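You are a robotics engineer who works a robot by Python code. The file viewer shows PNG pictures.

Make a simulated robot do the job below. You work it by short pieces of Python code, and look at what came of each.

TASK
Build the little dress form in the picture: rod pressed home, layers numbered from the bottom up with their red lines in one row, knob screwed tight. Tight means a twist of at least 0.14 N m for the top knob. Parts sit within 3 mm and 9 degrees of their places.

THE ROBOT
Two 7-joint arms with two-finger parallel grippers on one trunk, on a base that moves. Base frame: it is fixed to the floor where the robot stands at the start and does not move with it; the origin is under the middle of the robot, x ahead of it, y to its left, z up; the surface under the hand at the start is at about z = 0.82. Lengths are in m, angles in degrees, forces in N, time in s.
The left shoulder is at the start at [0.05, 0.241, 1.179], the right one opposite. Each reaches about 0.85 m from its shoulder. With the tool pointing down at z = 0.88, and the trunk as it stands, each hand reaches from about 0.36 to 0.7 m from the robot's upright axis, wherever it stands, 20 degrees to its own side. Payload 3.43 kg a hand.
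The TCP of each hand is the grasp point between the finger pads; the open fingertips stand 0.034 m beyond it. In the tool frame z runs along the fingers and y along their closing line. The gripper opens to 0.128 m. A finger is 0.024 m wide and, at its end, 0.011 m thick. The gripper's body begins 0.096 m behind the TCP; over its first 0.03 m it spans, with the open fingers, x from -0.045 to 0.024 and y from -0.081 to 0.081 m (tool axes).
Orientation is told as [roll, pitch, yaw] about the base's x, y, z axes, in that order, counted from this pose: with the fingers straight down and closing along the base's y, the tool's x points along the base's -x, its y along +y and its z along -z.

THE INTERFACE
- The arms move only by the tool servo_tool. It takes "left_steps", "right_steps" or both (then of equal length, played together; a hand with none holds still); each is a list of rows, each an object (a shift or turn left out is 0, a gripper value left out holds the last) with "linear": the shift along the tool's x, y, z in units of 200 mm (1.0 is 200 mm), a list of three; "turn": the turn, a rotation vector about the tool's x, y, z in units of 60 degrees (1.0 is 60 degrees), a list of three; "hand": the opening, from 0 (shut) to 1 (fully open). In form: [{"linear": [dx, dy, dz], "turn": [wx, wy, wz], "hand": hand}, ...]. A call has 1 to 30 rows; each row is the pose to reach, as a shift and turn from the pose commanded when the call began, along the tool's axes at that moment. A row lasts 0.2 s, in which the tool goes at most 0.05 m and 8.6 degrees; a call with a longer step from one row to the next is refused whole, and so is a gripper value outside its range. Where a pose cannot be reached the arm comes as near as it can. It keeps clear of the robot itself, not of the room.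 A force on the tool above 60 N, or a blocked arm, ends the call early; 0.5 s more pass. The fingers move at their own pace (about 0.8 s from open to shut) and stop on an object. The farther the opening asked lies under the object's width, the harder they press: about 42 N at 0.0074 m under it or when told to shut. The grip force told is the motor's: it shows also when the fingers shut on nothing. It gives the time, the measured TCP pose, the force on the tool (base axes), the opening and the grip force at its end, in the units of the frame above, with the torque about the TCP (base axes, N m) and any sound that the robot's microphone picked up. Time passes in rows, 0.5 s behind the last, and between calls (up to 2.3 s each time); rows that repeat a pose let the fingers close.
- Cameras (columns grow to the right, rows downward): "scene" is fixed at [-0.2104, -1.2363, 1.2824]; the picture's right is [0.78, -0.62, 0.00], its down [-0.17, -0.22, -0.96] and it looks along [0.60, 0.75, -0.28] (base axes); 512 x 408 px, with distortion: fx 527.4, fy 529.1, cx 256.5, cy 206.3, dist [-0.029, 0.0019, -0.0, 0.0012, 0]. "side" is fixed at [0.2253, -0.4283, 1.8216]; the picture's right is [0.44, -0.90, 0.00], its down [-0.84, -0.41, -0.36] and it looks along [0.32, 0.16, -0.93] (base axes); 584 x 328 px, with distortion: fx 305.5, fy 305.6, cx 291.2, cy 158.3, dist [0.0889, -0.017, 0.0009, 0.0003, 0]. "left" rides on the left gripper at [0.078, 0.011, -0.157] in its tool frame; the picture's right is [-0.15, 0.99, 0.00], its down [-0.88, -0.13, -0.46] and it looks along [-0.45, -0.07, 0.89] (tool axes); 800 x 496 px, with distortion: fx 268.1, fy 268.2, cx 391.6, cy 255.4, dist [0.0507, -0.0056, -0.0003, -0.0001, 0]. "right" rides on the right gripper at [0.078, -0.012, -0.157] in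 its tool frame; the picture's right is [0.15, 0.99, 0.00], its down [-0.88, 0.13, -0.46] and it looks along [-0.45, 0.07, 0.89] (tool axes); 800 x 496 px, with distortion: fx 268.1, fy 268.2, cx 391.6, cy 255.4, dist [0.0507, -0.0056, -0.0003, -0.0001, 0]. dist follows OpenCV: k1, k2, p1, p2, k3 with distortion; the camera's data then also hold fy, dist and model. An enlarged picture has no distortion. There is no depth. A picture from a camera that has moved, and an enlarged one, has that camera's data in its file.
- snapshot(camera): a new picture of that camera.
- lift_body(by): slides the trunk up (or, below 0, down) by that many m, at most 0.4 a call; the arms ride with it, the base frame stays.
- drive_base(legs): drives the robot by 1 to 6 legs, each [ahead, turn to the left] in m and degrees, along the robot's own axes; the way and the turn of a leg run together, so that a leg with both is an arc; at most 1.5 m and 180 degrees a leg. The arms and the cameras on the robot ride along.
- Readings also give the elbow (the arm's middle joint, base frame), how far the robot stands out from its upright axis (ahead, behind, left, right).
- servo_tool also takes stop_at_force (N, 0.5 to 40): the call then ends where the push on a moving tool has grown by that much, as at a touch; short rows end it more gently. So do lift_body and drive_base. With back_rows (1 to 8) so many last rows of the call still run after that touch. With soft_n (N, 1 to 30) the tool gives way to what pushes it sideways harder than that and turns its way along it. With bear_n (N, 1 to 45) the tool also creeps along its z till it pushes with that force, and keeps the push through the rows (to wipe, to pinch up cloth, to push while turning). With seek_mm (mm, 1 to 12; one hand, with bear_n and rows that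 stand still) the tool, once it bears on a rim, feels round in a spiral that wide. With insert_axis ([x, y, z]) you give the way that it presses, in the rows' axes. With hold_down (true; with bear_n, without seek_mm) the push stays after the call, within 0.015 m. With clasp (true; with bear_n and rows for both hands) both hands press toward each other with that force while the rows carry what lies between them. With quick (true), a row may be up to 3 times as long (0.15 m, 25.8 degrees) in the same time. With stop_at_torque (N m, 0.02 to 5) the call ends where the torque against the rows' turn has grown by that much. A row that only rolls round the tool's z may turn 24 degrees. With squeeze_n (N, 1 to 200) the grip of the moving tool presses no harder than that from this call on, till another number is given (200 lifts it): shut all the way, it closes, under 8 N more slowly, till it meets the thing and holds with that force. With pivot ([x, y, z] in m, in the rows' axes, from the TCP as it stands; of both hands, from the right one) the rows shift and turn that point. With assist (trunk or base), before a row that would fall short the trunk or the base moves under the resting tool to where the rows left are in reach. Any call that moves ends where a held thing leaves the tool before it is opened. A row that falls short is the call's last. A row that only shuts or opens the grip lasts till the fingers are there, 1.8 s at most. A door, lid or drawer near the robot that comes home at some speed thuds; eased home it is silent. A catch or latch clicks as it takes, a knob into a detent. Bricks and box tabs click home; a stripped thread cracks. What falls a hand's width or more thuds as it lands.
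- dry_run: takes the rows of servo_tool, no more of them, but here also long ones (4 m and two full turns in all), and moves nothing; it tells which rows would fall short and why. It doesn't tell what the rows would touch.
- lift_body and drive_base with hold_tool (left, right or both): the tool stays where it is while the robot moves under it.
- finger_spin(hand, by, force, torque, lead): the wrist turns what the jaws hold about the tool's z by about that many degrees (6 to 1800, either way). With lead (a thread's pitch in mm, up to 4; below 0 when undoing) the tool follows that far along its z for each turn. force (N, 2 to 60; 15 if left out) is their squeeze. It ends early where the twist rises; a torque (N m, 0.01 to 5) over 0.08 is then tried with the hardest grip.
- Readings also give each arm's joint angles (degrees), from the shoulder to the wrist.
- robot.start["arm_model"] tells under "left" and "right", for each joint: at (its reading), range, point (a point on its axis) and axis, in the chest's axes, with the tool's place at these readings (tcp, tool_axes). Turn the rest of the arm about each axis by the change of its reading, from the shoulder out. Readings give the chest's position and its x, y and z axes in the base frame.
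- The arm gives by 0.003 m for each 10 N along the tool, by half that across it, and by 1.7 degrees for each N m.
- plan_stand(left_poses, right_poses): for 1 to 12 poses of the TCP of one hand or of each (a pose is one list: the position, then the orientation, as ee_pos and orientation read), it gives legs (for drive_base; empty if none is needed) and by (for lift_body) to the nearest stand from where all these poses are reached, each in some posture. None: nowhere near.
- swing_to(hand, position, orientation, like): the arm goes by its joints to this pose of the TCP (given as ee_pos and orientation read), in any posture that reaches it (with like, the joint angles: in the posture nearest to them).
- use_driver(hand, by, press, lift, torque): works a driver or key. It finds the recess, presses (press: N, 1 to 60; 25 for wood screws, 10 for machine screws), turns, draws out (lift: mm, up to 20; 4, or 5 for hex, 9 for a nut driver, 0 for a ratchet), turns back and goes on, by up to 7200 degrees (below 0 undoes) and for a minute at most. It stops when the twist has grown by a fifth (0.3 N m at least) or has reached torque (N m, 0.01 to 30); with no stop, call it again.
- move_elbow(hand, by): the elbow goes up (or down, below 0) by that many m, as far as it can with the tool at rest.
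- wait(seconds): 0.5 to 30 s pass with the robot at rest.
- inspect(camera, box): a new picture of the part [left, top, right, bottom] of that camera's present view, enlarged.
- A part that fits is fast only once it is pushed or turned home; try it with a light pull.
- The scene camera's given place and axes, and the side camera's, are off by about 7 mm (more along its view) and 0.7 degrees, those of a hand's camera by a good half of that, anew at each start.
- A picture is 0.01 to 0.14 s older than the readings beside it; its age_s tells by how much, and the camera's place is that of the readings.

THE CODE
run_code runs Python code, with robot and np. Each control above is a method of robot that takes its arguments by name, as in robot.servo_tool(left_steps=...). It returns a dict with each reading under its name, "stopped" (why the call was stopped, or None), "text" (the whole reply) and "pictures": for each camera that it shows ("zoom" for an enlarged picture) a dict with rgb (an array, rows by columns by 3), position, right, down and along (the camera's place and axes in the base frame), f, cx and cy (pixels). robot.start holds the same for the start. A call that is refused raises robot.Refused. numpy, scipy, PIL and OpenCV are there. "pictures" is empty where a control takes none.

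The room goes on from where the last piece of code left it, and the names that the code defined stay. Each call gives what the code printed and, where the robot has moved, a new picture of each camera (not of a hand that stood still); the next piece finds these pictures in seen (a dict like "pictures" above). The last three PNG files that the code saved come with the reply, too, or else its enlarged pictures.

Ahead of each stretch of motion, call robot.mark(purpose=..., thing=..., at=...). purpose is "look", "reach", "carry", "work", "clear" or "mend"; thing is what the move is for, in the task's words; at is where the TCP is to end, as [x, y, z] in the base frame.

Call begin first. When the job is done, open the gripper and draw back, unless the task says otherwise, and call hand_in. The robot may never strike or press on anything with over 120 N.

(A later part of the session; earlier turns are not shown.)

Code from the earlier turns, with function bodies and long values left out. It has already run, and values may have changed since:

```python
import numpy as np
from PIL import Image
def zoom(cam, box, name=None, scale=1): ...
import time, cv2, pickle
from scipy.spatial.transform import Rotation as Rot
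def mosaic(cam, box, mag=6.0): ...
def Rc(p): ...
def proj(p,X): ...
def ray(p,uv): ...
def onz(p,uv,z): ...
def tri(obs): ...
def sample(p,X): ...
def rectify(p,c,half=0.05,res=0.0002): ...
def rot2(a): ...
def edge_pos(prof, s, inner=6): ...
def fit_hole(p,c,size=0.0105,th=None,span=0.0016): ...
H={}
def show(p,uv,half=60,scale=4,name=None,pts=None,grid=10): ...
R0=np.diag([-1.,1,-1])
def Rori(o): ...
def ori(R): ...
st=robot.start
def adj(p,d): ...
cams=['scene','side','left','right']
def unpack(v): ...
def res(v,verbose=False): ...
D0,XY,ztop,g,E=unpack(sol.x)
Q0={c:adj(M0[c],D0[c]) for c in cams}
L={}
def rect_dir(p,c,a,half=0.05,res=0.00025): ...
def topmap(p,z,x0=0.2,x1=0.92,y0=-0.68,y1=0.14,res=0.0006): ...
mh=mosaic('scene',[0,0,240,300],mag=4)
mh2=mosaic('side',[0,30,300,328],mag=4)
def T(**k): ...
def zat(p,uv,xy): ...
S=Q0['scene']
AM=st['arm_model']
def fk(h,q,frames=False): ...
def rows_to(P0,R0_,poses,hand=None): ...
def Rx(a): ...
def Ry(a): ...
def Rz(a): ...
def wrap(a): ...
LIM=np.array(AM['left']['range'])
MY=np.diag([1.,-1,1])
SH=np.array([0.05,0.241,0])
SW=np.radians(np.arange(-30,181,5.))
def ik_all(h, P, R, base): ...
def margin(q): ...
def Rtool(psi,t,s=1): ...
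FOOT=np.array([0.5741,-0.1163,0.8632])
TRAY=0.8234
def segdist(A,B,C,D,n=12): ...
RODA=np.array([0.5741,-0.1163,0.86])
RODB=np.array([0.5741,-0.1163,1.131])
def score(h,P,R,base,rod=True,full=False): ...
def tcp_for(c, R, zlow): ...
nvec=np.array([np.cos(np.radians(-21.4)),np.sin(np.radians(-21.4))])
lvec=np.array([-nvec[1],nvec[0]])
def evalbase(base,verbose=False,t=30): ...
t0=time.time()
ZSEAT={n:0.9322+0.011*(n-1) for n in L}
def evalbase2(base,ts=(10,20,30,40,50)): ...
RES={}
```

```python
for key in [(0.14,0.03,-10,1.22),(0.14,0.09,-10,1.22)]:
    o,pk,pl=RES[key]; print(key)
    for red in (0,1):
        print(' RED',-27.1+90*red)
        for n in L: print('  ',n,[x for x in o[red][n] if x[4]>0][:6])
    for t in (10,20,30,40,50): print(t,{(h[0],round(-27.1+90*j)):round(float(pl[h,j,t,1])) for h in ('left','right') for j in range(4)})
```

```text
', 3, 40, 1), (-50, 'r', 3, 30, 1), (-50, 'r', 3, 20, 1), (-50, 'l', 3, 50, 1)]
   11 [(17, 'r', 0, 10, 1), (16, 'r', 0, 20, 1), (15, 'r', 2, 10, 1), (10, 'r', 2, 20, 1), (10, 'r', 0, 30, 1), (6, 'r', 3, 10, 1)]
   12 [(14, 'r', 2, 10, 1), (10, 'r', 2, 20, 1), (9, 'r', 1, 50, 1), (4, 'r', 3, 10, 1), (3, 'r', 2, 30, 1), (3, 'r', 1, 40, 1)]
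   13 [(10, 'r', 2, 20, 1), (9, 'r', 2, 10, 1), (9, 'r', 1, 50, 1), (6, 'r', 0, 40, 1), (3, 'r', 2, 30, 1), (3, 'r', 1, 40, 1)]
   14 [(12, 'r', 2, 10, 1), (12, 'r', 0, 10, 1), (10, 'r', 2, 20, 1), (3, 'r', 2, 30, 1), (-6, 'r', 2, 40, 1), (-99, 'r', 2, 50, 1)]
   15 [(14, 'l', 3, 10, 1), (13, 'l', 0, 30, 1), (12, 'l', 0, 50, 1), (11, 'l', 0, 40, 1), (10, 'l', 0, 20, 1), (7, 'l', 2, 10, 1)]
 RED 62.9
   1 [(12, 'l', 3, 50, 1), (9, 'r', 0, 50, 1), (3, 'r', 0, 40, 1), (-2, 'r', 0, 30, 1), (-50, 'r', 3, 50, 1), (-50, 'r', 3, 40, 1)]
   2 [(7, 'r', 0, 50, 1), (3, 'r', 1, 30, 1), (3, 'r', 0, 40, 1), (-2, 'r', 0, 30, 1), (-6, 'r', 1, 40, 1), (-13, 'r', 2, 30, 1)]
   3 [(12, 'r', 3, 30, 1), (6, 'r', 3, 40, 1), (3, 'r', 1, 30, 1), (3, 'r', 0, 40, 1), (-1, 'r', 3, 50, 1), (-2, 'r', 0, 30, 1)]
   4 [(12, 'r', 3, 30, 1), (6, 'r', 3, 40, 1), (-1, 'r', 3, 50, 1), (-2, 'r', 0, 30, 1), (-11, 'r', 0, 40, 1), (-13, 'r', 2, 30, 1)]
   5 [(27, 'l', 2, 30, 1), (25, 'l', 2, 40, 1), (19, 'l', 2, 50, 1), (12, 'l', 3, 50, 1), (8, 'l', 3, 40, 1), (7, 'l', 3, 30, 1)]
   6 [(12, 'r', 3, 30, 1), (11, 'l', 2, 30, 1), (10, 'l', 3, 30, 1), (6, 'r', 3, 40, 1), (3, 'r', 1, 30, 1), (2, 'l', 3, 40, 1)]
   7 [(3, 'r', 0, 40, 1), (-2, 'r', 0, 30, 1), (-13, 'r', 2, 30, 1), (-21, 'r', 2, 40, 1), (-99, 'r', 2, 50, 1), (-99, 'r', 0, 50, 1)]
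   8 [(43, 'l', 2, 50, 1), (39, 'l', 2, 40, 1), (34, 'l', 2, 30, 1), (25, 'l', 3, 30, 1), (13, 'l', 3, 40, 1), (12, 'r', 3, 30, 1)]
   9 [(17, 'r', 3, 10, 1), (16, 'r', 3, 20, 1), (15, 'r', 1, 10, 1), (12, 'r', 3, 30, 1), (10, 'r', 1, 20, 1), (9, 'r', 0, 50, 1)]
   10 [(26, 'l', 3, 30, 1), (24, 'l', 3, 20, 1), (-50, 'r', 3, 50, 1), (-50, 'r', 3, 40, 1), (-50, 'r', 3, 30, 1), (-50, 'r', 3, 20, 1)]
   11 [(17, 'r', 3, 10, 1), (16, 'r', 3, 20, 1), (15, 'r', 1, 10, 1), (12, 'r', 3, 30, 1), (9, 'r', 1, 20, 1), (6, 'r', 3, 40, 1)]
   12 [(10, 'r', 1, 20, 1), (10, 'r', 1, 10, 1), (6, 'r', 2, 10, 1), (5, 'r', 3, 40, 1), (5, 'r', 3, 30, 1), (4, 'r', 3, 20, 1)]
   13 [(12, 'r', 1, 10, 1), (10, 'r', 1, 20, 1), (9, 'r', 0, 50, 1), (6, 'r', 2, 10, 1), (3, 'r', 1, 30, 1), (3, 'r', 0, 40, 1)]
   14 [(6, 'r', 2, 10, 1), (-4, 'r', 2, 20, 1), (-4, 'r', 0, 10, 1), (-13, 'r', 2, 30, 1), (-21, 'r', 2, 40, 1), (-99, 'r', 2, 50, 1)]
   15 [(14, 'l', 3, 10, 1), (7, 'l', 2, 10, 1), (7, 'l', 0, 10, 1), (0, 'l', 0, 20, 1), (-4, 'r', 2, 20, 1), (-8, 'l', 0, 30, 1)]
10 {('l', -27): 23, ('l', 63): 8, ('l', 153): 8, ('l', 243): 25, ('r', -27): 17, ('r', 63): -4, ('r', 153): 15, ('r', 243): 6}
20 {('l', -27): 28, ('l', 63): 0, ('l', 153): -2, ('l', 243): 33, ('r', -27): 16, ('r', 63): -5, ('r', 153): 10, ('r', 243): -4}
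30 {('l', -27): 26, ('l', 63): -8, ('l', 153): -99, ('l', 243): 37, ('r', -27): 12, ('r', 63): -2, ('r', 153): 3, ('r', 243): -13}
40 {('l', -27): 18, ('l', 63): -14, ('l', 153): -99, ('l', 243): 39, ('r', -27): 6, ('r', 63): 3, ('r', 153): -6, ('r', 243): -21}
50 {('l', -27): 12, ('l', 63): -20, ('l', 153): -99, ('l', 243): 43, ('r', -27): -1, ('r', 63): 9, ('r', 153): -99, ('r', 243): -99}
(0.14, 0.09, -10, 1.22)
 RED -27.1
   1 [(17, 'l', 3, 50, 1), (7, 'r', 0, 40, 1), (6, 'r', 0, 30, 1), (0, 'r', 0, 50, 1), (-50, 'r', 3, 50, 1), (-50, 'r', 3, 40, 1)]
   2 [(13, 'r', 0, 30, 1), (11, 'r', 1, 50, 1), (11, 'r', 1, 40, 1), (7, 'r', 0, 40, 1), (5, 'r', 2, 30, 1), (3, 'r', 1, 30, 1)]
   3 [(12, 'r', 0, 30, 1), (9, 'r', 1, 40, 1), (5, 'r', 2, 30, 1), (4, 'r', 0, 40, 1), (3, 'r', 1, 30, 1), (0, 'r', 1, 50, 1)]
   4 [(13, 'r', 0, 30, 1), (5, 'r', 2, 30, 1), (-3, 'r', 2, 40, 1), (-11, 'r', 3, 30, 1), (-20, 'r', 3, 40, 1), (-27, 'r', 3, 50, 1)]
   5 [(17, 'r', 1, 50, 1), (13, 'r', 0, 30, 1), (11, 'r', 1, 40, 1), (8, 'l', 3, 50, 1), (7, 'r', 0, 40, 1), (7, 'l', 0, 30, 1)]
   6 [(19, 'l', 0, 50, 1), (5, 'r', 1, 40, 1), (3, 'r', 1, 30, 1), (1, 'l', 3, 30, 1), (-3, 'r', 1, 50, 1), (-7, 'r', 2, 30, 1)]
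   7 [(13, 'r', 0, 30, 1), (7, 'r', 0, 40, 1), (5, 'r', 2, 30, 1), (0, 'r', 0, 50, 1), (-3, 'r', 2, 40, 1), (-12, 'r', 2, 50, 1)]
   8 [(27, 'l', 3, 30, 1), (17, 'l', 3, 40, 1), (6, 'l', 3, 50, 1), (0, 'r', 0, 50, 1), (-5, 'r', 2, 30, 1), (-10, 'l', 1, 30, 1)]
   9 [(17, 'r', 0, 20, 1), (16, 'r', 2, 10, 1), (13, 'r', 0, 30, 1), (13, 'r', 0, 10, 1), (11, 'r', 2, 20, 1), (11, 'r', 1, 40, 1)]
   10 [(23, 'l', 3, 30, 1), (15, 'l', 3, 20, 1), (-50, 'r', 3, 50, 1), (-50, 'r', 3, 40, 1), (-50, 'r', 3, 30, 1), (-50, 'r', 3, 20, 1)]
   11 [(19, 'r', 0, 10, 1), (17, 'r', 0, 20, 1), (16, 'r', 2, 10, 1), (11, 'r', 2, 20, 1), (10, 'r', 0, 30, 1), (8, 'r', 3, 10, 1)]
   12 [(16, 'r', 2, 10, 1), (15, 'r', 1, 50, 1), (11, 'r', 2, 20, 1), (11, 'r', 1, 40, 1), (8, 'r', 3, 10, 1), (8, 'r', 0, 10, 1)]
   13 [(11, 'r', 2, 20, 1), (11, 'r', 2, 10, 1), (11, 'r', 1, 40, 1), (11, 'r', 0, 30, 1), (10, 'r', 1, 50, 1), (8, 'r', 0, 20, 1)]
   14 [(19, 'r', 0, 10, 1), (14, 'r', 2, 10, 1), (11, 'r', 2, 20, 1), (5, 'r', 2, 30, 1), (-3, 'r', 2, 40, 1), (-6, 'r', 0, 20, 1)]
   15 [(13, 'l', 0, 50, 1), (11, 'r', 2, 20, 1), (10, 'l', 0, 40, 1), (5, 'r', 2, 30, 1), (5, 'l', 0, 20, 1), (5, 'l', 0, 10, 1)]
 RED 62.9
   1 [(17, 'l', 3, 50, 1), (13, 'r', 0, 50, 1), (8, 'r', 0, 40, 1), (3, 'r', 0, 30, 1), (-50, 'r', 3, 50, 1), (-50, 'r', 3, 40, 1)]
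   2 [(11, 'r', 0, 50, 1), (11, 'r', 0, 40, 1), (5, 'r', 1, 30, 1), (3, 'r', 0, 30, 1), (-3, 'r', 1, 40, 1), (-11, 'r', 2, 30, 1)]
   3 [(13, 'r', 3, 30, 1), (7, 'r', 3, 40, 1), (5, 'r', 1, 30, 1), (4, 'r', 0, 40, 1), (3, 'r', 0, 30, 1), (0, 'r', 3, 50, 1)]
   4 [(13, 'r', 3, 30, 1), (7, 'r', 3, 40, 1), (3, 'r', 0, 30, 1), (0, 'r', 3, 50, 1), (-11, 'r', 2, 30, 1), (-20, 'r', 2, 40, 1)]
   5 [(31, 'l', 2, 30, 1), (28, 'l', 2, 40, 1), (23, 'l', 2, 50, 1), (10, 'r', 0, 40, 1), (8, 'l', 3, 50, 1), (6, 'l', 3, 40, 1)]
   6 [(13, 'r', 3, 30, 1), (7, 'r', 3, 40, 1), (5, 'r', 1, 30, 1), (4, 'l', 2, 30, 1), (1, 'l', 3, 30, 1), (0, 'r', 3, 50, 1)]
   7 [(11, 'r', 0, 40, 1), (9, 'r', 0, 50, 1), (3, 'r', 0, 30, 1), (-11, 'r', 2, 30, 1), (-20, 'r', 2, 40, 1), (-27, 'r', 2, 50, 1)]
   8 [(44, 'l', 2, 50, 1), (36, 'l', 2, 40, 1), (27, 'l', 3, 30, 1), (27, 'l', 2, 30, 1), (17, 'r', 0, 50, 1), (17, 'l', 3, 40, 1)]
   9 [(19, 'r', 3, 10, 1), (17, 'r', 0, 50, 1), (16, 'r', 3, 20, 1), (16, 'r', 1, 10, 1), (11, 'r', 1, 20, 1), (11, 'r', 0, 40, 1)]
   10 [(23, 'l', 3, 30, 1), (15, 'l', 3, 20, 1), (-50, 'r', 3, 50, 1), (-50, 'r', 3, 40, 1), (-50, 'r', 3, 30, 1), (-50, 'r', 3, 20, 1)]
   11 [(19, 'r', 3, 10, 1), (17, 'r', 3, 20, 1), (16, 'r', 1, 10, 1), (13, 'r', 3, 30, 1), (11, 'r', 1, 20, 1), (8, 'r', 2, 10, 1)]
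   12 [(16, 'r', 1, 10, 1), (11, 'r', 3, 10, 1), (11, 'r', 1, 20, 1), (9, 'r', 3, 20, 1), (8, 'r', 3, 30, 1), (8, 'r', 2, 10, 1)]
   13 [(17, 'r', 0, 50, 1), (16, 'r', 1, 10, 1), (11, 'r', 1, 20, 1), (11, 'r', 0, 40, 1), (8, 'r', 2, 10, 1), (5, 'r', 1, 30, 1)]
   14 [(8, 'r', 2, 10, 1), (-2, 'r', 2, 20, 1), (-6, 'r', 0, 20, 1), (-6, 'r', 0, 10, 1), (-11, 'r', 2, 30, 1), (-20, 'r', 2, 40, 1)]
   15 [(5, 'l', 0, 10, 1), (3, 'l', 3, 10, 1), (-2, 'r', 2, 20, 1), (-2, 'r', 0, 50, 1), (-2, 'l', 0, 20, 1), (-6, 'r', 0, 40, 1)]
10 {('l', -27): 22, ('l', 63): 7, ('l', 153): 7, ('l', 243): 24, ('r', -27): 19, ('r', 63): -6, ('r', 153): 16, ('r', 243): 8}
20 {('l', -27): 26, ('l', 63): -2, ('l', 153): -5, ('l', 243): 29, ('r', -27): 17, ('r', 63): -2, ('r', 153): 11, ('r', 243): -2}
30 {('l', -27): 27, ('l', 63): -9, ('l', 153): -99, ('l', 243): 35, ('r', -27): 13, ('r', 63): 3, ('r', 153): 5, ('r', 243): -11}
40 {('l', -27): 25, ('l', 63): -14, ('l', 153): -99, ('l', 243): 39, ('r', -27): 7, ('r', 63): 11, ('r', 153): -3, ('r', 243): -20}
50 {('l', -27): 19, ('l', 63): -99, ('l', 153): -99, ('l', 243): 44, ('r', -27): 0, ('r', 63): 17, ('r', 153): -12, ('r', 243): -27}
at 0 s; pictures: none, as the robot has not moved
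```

```python
def NL(X): X=np.asarray(X); return np.round([X[:2]@nvec,X[:2]@lvec,X[2]],4)
A=adj(mh,D0['scene']); B=adj(mh2,D0['side'])
def T2(*o):
    X=tri(o); return NL(X),X.round(3),[np.round(proj(p,X)-uv,0).tolist() for p,uv in o]
print('box near top corner',T2((A,(590,727)),(B,(628,392))))
print('box near bottom',T2((A,(596,855)),(B,(660,438))))
print('box far-left top',T2((A,(566,648)),(B,(432,152))))
print('tray corners',T2((Q0['scene'],(24,190)),(Q0['side'],(47,455))),T2((Q0['scene'],(885,139)),(Q0['side'],(612,43))),T2((Q0['scene'],(1580,692)),(Q0['side'],(1412,810))),T2((Q0['scene'],(215,862)),(Q0['side'],(820,1398))),sep='\n')
print('card bottom',T2((Q0['scene'],(1064,265)),(Q0['side'],(830,215))),T2((Q0['scene'],(1604,623)),(Q0['side'],(1368,664))))
print('table edge',NL(onz(B,(457,225),0.82)),NL(onz(Q0['left'],(450,8),0.82)),NL(onz(Q0['right'],(1565,760),0.82)))
print('table leg floor',onz(Q0['left'],(1725,190),0).round(2))
pl_=st['pictures']['left']; print({k:v for k,v in pl_.items() if k!='rgb'})
print('other leg',onz(adj(pl_,D0['left']),(180,100),0).round(2))
print('left hand box',[ (Rori(st['left_orientation']).T@(tri(o)-st['left_ee_pos'])).round(3) for o in [[(A,(520,215)),(B,(565,452))]]])
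print('hip', T2((A,(237,806)),(B,(636,936))))
# overlay hand boxes
def boxpts(x,y,z): return np.array([[a,b,c] for a in x for b in y for c in z])
EDG=[(0,1),(2,3),(4,5),(6,7),(0,2),(1,3),(4,6),(5,7),(0,4),(1,5),(2,6),(3,7)]
def drawbox(im,p,P,R,b,col=(0,255,0)):
    uv=proj(p,P+boxpts(*b)@R.T)
    for i,j in EDG: cv2.line(im,tuple(int(round(v)) for v in uv[i]),tuple(int(round(v)) for v in uv[j]),col,1,cv2.LINE_AA)
for p,nm in ((A,'a.png'),(B,'b.png')):
    im=p['rgb'].copy()
    for h in ('left','right'):
        P=np.array(st[h+'_ee_pos']); R=Rori(st[h+'_orientation']); cy=0.011 if h=='left' else -0.011
        for b in [((-0.024,0.024),(-0.065,0.065),(-0.145,-0.096)),((-0.012,0.012),(-0.075,-0.064),(-0.096,0.034)),((0.065,0.105),(cy-0.02,cy+0.02),(-0.19,-0.155)),((-0.035,0.035),(-0.035,0.035),(-0.2,-0.145))]:
            drawbox(im,p,P,R,b)
    Image.fromarray(im[:700,300:] if nm=='a.png' else im[200:1000,100:]).resize((1346,1400) if nm=='a.png' else (1588,1200)).save(nm)
```

```text
box near top corner (array([0.3756, 0.2955, 0.9211]), array([0.457, 0.138, 0.921]), [[5.0, 0.0], [-4.0, 2.0]])
box near bottom (array([0.374 , 0.3051, 0.821 ]), array([0.46 , 0.148, 0.821]), [[1.0, 0.0], [-1.0, 0.0]])
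box far-left top (array([0.384 , 0.6207, 0.9153]), array([0.584, 0.438, 0.915]), [[3.0, 0.0], [-3.0, 1.0]])
tray corners
(array([0.3927, 0.2515, 0.8349]), array([0.457, 0.091, 0.835]), [[2.0, -0.0], [-2.0, 1.0]])
(array([0.8316, 0.2418, 0.8339]), array([ 0.863, -0.078,  0.834]), [[1.0, -0.0], [-0.0, 0.0]])
(array([ 0.8148, -0.4256,  0.8358]), array([ 0.603, -0.694,  0.836]), [[0.0, -0.0], [-0.0, 0.0]])
(array([ 0.3746, -0.4142,  0.8318]), array([ 0.198, -0.522,  0.832]), [[5.0, -0.0], [-2.0, 2.0]])
card bottom (array([0.8512, 0.0595, 0.822 ]), array([ 0.814, -0.255,  0.822]), [[-0.0, 0.0], [0.0, -0.0]]) (array([ 0.869 , -0.3572,  0.823 ]), array([ 0.679, -0.65 ,  0.823]), [[-2.0, 1.0], [1.0, -0.0]])
table edge [0.3611 0.6272 0.82  ] [ 0.3254 -0.2647  0.82  ] [0.3478 0.2436 0.82  ]
table leg floor [0.59 0.41 0.  ]
{'position': array([2.2710e-01, 1.0000e-04, 1.2934e+00]), 'right': array([ 0.1454,  0.9893, -0.0016]), 'down': array([ 0.8803, -0.1286,  0.4566]), 'along': array([ 0.4515, -0.0678, -0.8896]), 'f': 268.1, 'cx': 391.6, 'cy': 255.4, 'fy': 268.2, 'dist': array([ 0.0507, -0.0056, -0.0003, -0.0001,  0.    ]), 'model': 'radial', 'age_s': 0.031}
other leg [ 0.03 -0.86  0.  ]
left hand box [array([-0.018, -0.067, -0.14 ])]
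hip (array([ 0.1566, -0.0768,  0.9769]), array([ 0.118, -0.129,  0.977]), [[0.0, 0.0], [-0.0, 0.0]])
at 0 s; pictures: a.png, b.png
```

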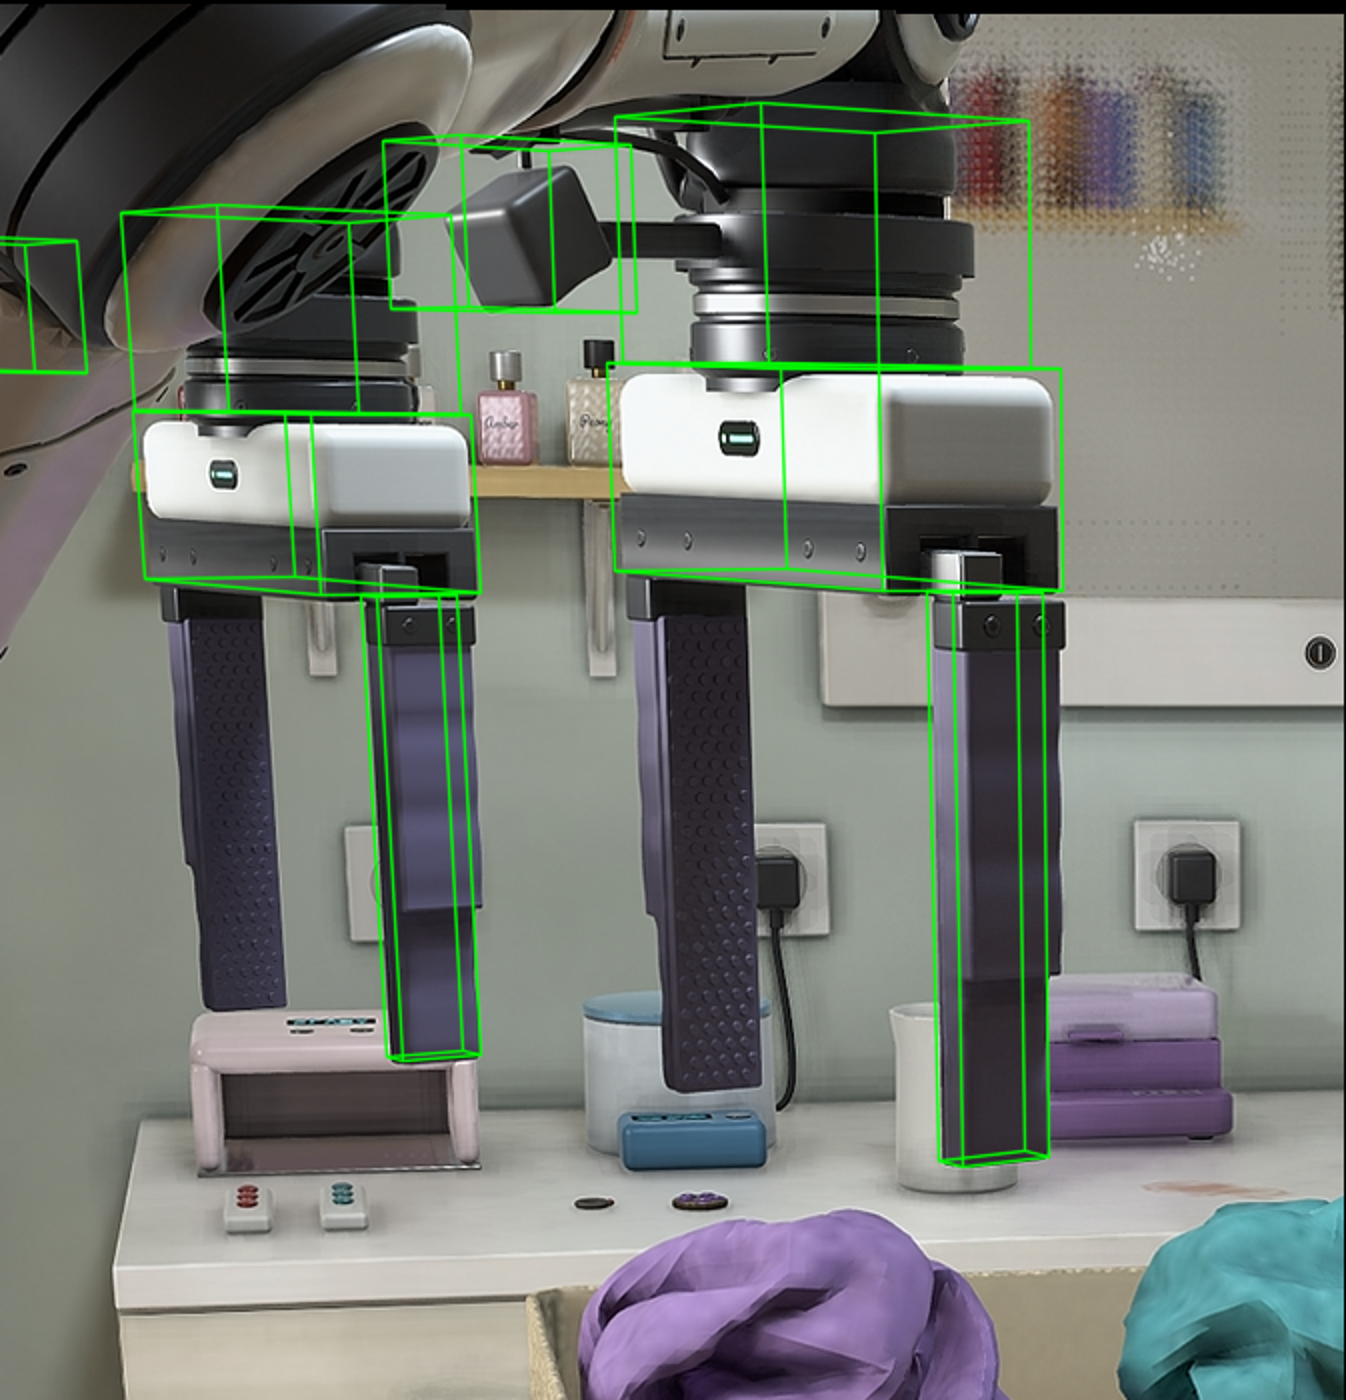

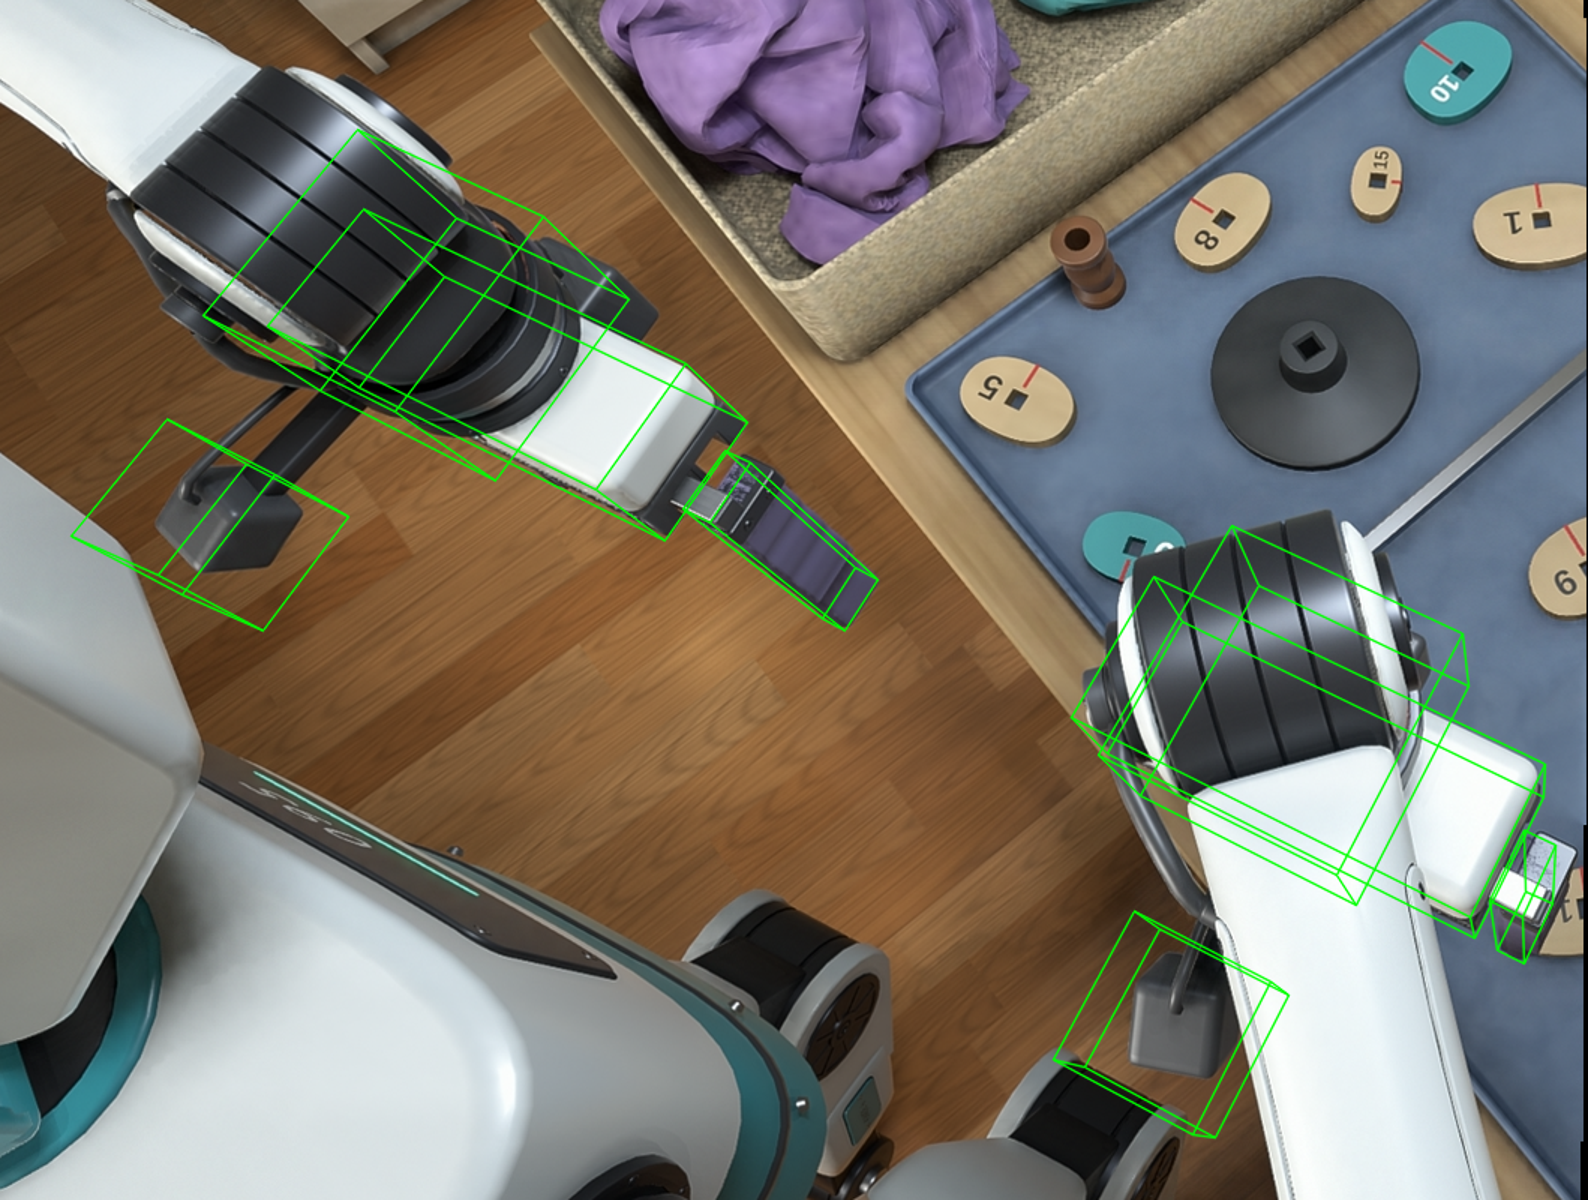

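```python
DIM={1:(42,25.5,28.5),2:(44,26,33),3:(42,26,31),4:(39,25,27),5:(35,24,23),6:(30,21,20),7:(32,23,21),8:(34,25,22),9:(36,29,23),10:(37,34,24),11:(38,31,25),12:(41,26,25),13:(45,21,23),14:(36,17,20),15:(24,14,16)}
DIM={n:np.array(v)/1000 for n,v in DIM.items()}
def outline(n,m=72):
    a,f,b=DIM[n]; th=np.linspace(0,2*np.pi,m,endpoint=False); c,s=np.cos(th),np.sin(th)
    return np.stack([np.where(c>0,f,b)*np.sign(c)*np.abs(c)**(2/2.35),a*np.sign(s)*np.abs(s)**(2/2.35)],1)
ROUND={'leg':(np.array([0.5681,0.0295,0.8832]),0.015),'washer':(np.array([0.4729,-0.6025,0.8324]),0.021),'neck':(np.array([0.6246,-0.5694,0.8426]),0.0128),'knob':(np.array([0.5328,-0.6319,0.8527]),0.0155)}
from scipy.spatial import cKDTree
def boxgrid(x,y,z,d=0.006):
    ax=[np.linspace(a,b,max(2,int(np.ceil((b-a)/d))+1)) for a,b in (x,y,z)]
    G=np.stack(np.meshgrid(*ax,indexing='ij'),-1).reshape(-1,3)
    on=np.zeros(len(G),bool)
    for i,(a,b) in enumerate((x,y,z)): on|=(np.abs(G[:,i]-a)<1e-9)|(np.abs(G[:,i]-b)<1e-9)
    return G[on]
def cyl(r,z0,z1,d=0.01):
    th=np.linspace(0,2*np.pi,24,endpoint=False); return np.array([[r*np.cos(a),r*np.sin(a),z] for a in th for z in np.arange(z0,z1+1e-9,d)])
def body_pts(h):
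    cy=0.011 if h=='left' else -0.012
    cam=boxgrid((-0.015,0.015),(-0.017,0.017),(-0.028,0.001),0.008)@Ry(-27).T+[0.078,cy,-0.157]
    return np.vstack([boxgrid((-0.024,0.024),(-0.066,0.066),(-0.145,-0.096),0.008),boxgrid((-0.045,-0.02),(-0.025,0.025),(-0.15,-0.096),0.008),cyl(0.036,-0.2,-0.145),cam,boxgrid((0.03,0.07),(cy-0.008,cy+0.008),(-0.175,-0.163),0.008)])
BODY={h:body_pts(h) for h in ('left','right')}
FING=np.vstack([boxgrid((-0.012,0.012),(0,0.011),(0.0,0.034),0.004),boxgrid((-0.013,0.013),(0,0.017),(-0.105,0.002),0.008)])
def fing_pts(w): F=FING+[0,w/2,0]; return np.vstack([F,F*[1,-1,1]])
WORLD=dict(rod=False,stack=0.8632,gone=set())
tn=np.array([np.cos(np.radians(-22.8)),np.sin(np.radians(-22.8))]); tl=np.array([-tn[1],tn[0]])
TC=np.array([[0.457,0.091],[0.863,-0.078],[0.603,-0.694],[0.198,-0.522]]); TN=(np.mean(TC[[0,3]]@tn),np.mean(TC[[1,2]]@tn)); TL=(np.mean(TC[[2,3]]@tl),np.mean(TC[[0,1]]@tl))
def prism(d2,z,z0,z1):
    dz=np.maximum(z-z1,z0-z); return np.where((d2>0)|(dz>0),np.hypot(np.maximum(d2,0),np.maximum(dz,0)),np.maximum(d2,dz))
def sd_layer(X,n,c,yaw):
    q=(X[:,:2]-c[:2])@rot2(np.radians(yaw)); a,f,b=DIM[n]; r=np.linalg.norm(q,axis=1)+1e-9
    k=((np.abs(q[:,0])/np.where(q[:,0]>0,f,b))**2.35+(np.abs(q[:,1])/a)**2.35)**(1/2.35)
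    return (r-r/k)*0.93
def clearance(X,skip=(),W=None):
    W=W or WORLD; out={}; z=X[:,2]; r=np.linalg.norm(X[:,:2]-FOOT[:2],axis=1)
    if W['rod'] and 'rod' not in skip: out['rod']=prism(r-0.007,z,0.86,W.get('rodtop',1.131)).min()
    if W['stack']>0.94 and 'stack' not in skip: out['stack']=prism(r-0.046,z,0.93,W['stack']).min()
    if 'foot' not in skip: out['foot']=min(prism(r-0.062,z,0.8,0.833).min(),prism(r-0.04,z,0.8,0.84).min(),prism(r-0.021,z,0.8,min(W['stack'],0.933)).min())
    N=X[:,:2]@nvec; La=X[:,:2]@lvec
    out['box']=min(prism(np.maximum(0.285-La,0.37-N),z,0,0.925).min(),prism(np.maximum(0.33-La,0.4-N),z,0,0.96).min())
    dn=(0.851-N)*np.cos(np.radians(25))+(z-0.822)*np.sin(np.radians(25))
    out['card']=np.maximum(np.maximum(dn,La-0.065),np.maximum(-0.365-La,z-1.08)).min()
    low=X[z<0.92]
    if len(low):
        z=low[:,2]; a=low[:,:2]@tn; b=low[:,:2]@tl
        ins=np.minimum(np.minimum(a-TN[0],TN[1]-a),np.minimum(b-TL[0],TL[1]-b))
        out['rim']=prism(np.abs(ins)-0.006,z,0,0.8355).min()
        if 'tray' not in skip: out['tray']=z.min()-TRAY
        for n in L:
            if n in W['gone'] or n in skip: continue
            if np.linalg.norm(low[:,:2]-L[n]['c'][:2],axis=1).min()<0.1: out[n]=prism(sd_layer(low,n,L[n]['c'],L[n]['yaw']),z,0,ztop).min()
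        for k,(c,rr) in ROUND.items():
            if k in W['gone'] or k in skip: continue
            out[k]=prism(np.linalg.norm(low[:,:2]-c[:2],axis=1)-rr,z,0,c[2]).min()
        for i,c in enumerate(([0.6522,-0.4377],[0.7215,-0.2732])):
            out['cradle%d'%i]=prism(np.maximum(np.abs((low[:,:2]-c)@tn)-0.012,np.abs((low[:,:2]-c)@tl)-0.0055),z,0,0.843).min()
    return out
def worst(d,k=2): return [(a,round(float(b)*1000,1)) for a,b in sorted(d.items(),key=lambda x:x[1])[:k]]
def gwidth(n,k): a,f,b=DIM[n]; return 2*a if k%2==0 else f+b
def gcenter(n,k):
    a,f,b=DIM[n]; off=0 if k%2==0 else (f-b)/2; y=np.radians(L[n]['yaw'])
    return L[n]['c'][:2]+off*np.array([np.cos(y),np.sin(y)])
def scoreA(h,P,R,base,rod=True):
    r=ik_all(h,P,R,base)
    if r is None: return np.full(len(SW),-99.),None
    q,El,W=r; m2=margin(q[:,[0,2]]); j=m2.argmax(1); m=m2.max(1); qq=q[np.arange(len(SW)),j*2]
    Ec=(El-np.array([base[0],base[1],0]))@Rz(base[2]); ey=Ec[:,1]*(1 if h=='left' else -1)
    ok=(El[:,2]>0.97)&((ey>0.24)|(Ec[:,0]>0.25))&(np.degrees(SW)<130)
    if rod: ok&=segdist(El,np.tile(W,(len(El),1)),RODA,RODB)>0.085
    return np.where(ok,m,-50),qq
def options(base,red,ts=(10,15,20,25,30,35,40,45)):
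    out={}; pl={}
    for n in L:
        o=[]
        for h in ('left','right'):
            for k in range(4):
                if n in (7,14) and k%2: continue
                for t in ts:
                    if t<(35 if n==1 else 20 if n<8 else 0): continue
                    R=Rtool(L[n]['yaw']+90*k,t,-1); P=tcp_for(gcenter(n,k),R,TRAY+0.002)
                    m1,q1=scoreA(h,P,R,base); m1b,_=scoreA(h,P+[0,0,0.06],R,base)
                    if q1 is None: continue
                    m1=np.minimum(m1,m1b)
                    if m1.max()<0: continue
                    key=(h,(red+k)%4,t)
                    if key not in pl:
                        R2=Rtool(-27.1+90*(red+k),t,-1); m2,q2=scoreA(h,tcp_for(FOOT,R2,1.142),R2,base,False); m3,_=scoreA(h,tcp_for(FOOT,R2,0.95),R2,base,False); pl[key]=(m2,q2,m3)
                    m2,q2,m3=pl[key]
                    if q2 is None: continue
                    d7=q2[m2.argmax(),6]-q1[m1.argmax(),6]
                    sc=min(np.sort(m1)[-3],np.sort(m2)[-3],np.sort(m3)[-3])
                    o.append((int(round(sc)),h[0],k,t,int(d7)))
        out[n]=sorted(o,reverse=True)
    return out
t0=time.time()
for base in [(0.157,0.003,-10,1.22),(0.17,0.03,-10,1.22),(0.15,-0.03,-10,1.22),(0.15,0,0,1.22),(0.17,0.02,-20,1.22)]:
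    for red in range(4):
        o=options(base,red); print(base,red,[o[n][0][0] if o[n] else None for n in L])
print(time.time()-t0)
```

```text
(0.157, 0.003, -10, 1.22) 0 [28, 32, 20, 24, 32, 13, 24, 33, 32, 29, 21, 22, 27, 20, 33]
(0.157, 0.003, -10, 1.22) 1 [25, 26, 24, 32, 33, 17, 26, 45, 31, 29, 25, 18, 18, 14, 14]
(0.157, 0.003, -10, 1.22) 2 [4, 24, 32, 32, 33, 21, 24, 33, 26, 8, 34, 24, 9, 25, 24]
(0.157, 0.003, -10, 1.22) 3 [-12, 32, 19, 28, 24, 15, 32, 29, 25, 7, 31, 27, 24, 35, 45]
(0.17, 0.03, -10, 1.22) 0 [27, 28, 20, 25, 27, 9, 25, 33, 31, 26, 24, 22, 26, 21, 29]
(0.17, 0.03, -10, 1.22) 1 [23, 26, 25, 28, 33, 15, 26, 47, 30, 26, 26, 20, 19, 15, 12]
(0.17, 0.03, -10, 1.22) 2 [5, 25, 28, 28, 29, 19, 25, 29, 24, 7, 32, 24, 9, 26, 26]
(0.17, 0.03, -10, 1.22) 3 [-11, 28, 20, 28, 25, 17, 28, 26, 26, 6, 32, 24, 25, 32, 46]
(0.15, -0.03, -10, 1.22) 0 [29, 35, 23, 23, 32, 18, 23, 34, 32, 34, 20, 21, 26, 20, 33]
(0.15, -0.03, -10, 1.22) 1 [27, 27, 23, 35, 32, 19, 25, 43, 30, 29, 24, 15, 16, 12, 21]
(0.15, -0.03, -10, 1.22) 2 [3, 23, 35, 35, 32, 22, 23, 33, 27, 10, 33, 23, 14, 24, 29]
(0.15, -0.03, -10, 1.22) 3 [-14, 35, 18, 27, 23, 15, 35, 30, 24, 9, 27, 28, 21, 37, 43]
(0.15, 0, 0, 1.22) 0 [23, 24, 15, 23, 24, 6, 22, 28, 28, 18, 23, 20, 21, 23, 27]
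(0.15, 0, 0, 1.22) 1 [22, 24, 23, 24, 30, 11, 22, 37, 23, 18, 25, 9, 19, 10, 5]
(0.15, 0, 0, 1.22) 2 [10, 23, 24, 24, 26, 21, 23, 27, 23, 16, 29, 23, 9, 25, 25]
(0.15, 0, 0, 1.22) 3 [-11, 24, 19, 24, 23, 21, 24, 17, 25, -3, 26, 24, 21, 29, 37]
(0.17, 0.02, -20, 1.22) 0 [21, 39, 24, 18, 34, 18, 24, 33, 31, 38, 28, 34, 27, 18, 33]
(0.17, 0.02, -20, 1.22) 1 [32, 29, 25, 25, 33, 22, 24, 37, 37, 30, 25, 18, 19, -1, 30]
(0.17, 0.02, -20, 1.22) 2 [-4, 22, 37, 39, 26, 28, 25, 32, 33, 19, 26, 26, 12, 26, 33]
(0.17, 0.02, -20, 1.22) 3 [-13, 25, 24, 29, 25, 11, 27, 30, 26, 16, 38, 28, 26, 39, 40]
31.40865969657898
at 0 s; pictures: none, as the robot has not moved
```

```python
def pickclear(n,h,k,t,gap=0.006,s=-1):
    R=Rtool(L[n]['yaw']+90*k,t,s); P=tcp_for(gcenter(n,k),R,TRAY+0.002)
    W=dict(rod=True,stack=ZSEAT[n],gone=set(range(1,n))|{'leg','washer'})
    X=np.vstack([BODY[h],fing_pts(gwidth(n,k)+2*gap)])@R.T+P
    return worst(clearance(X,skip=(n,'tray'),W=W),1)[0]
base=(0.15,-0.02,-14,1.22)
for red in (0,1):
    o=options(base,red); print('RED',red)
    for n in L:
        seen_=set(); lst=[]
        for x in o[n]:
            if (x[1],x[2]) in seen_ or x[0]<10 or abs(x[4])>215: continue
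            seen_.add((x[1],x[2])); lst.append(x+pickclear(n,{'l':'left','r':'right'}[x[1]],x[2],x[3]))
        print(' ',n,lst)
```

```text
RED 0
  1 [(25, 'l', 3, 45, -98, 'foot', 1.4), (18, 'r', 0, 35, 98, 'cradle1', 14.7)]
  2 [(39, 'r', 1, 20, -34, 7, 31.5), (23, 'r', 0, 20, -31, 'neck', 1.7), (12, 'r', 2, 20, -19, 'neck', 3.4)]
  3 [(20, 'r', 1, 20, -157, 13, 23.7), (12, 'r', 2, 20, -136, 11, 44.5)]
  4 [(23, 'r', 0, 20, 189, 'rim', 25.9)]
  5 [(33, 'r', 1, 30, 15, 'rim', -2.1), (13, 'r', 0, 20, -4, 'rim', -5.6)]
  6 [(19, 'l', 3, 20, 102, 'rim', -3.3), (11, 'r', 2, 20, -203, 'rim', 4.1)]
  7 [(23, 'r', 0, 20, -41, 'rim', 8.4), (12, 'r', 2, 20, -48, 'rim', 7.5)]
  8 [(33, 'l', 3, 15, -130, 'rim', -6.0), (15, 'l', 2, 10, -110, 'rim', 8.1), (12, 'r', 0, 45, 173, 'stack', -37.4)]
  9 [(32, 'r', 1, 10, 98, 'stack', 92.1), (24, 'r', 0, 15, 109, 'cradle0', 87.5), (10, 'l', 3, 35, -129, 'stack', 74.3)]
  10 [(37, 'l', 3, 25, -105, 'rim', -5.3)]
  11 [(20, 'r', 1, 10, -79, 'rim', 3.9), (19, 'r', 2, 10, -77, 'rim', 17.3)]
  12 [(28, 'r', 1, 35, 101, 'rim', 11.9), (17, 'r', 2, 10, 22, 'rim', -0.1)]
  13 [(26, 'r', 1, 25, 102, 'rim', 58.5), (11, 'r', 0, 45, 183, 'rim', 25.6)]
  14 [(19, 'r', 2, 10, -89, 'rim', 1.3)]
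  15 [(32, 'l', 0, 15, 60, 'stack', 15.8), (28, 'l', 3, 10, 60, 'stack', 7.8), (14, 'l', 1, 10, 46, 'stack', 13.4)]
RED 1
  1 [(31, 'r', 0, 35, -12, 'cradle1', 14.7), (12, 'l', 3, 45, 45, 'foot', 1.4)]
  2 [(27, 'r', 0, 20, -134, 'neck', 1.7), (12, 'r', 1, 20, -142, 7, 31.5)]
  3 [(23, 'r', 3, 20, 167, 13, 23.7), (22, 'r', 0, 20, 141, 11, 41.3)]
  4 [(30, 'r', 0, 20, 86, 'rim', 25.9), (23, 'r', 3, 20, 67, 'cradle0', 1.8)]
  5 [(33, 'l', 2, 25, 57, 'rim', -5.7), (13, 'r', 0, 20, -106, 'rim', -5.6), (12, 'r', 1, 20, -105, 'rim', -3.3)]
  6 [(22, 'r', 3, 25, 136, 'rim', -2.0), (19, 'l', 3, 20, 215, 'rim', -3.3), (18, 'l', 2, 20, -196, 'rim', 4.1)]
  7 [(25, 'r', 0, 20, -144, 'rim', 8.4)]
  8 [(45, 'l', 2, 45, 7, 'box', -33.3), (32, 'l', 3, 15, -23, 'rim', -6.0), (28, 'r', 0, 45, 53, 'stack', -37.4), (17, 'r', 3, 30, 17, 'stack', -5.9), (15, 'l', 1, 10, -14, 'rim', -5.9)]
  9 [(34, 'r', 0, 10, 4, 'stack', 84.3), (24, 'r', 3, 15, -4, 'stack', 75.2), (19, 'r', 1, 10, 0, 'stack', 92.1), (10, 'l', 3, 35, 5, 'stack', 74.3)]
  10 [(31, 'l', 3, 20, 15, 'rim', -5.3)]
  11 [(24, 'r', 3, 10, 204, 'rim', 11.9), (19, 'r', 1, 10, -177, 'rim', 3.9)]
  12 [(15, 'r', 1, 15, -47, 'rim', 13.2)]
  13 [(16, 'r', 1, 15, -11, 'rim', 57.2), (11, 'r', 0, 45, 63, 'rim', 25.6)]
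  14 []
  15 [(28, 'l', 3, 10, 161, 'stack', 7.8), (14, 'l', 0, 10, 143, 'stack', 15.8)]
at 0 s; pictures: none, as the robot has not moved
```

```python
def tmap(p,c,z,half=0.07,res=0.00028,marks=True):
    im=rect_dir(p,np.r_[c[:2],z],np.radians(-22.8)+np.pi,half,res).astype(np.uint8).copy()
    n=im.shape[0]
    def pxl(X): d=np.array(X)[:2]-c[:2]; return (int(round(n/2-(d@tl)/res)),int(round(n/2-(d@tn)/res)))
    if marks:
        for i in range(4): cv2.line(im,pxl(np.array([TN[0],TN[1],TN[1],TN[0]])[i]*tn+np.array([TL[0],TL[0],TL[1],TL[1]])[i]*tl),pxl(np.array([TN[0],TN[1],TN[1],TN[0]])[(i+1)%4]*tn+np.array([TL[0],TL[0],TL[1],TL[1]])[(i+1)%4]*tl),(0,255,0),1)
    return im,pxl
ims=[]
for n,cam in ((5,'side'),(6,'left'),(8,'side'),(10,'side'),(14,'side'),(2,'side')):
    im,pxl=tmap(Q0[cam],L[n]['c'],0.8345)
    for a in outline(n)@rot2(np.radians(L[n]['yaw'])).T+L[n]['c'][:2]: cv2.circle(im,pxl(a),1,(255,0,0),-1)
    ims.append(im)
Image.fromarray(np.vstack([np.hstack(ims[:3]),np.hstack(ims[3:])])).save('a.png')
Image.fromarray(np.hstack([show(S,(240,860),(70,60),5),show(S,(60,200),(70,60),5)])).save('b.png')
print(TN,TL)
```

```text
(np.float64(0.38541979102566215), np.float64(0.8253067064848827)) (np.float64(-0.40529280379174104), np.float64(0.26175239754371327))
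at 0 s; pictures: a.png, b.png
```

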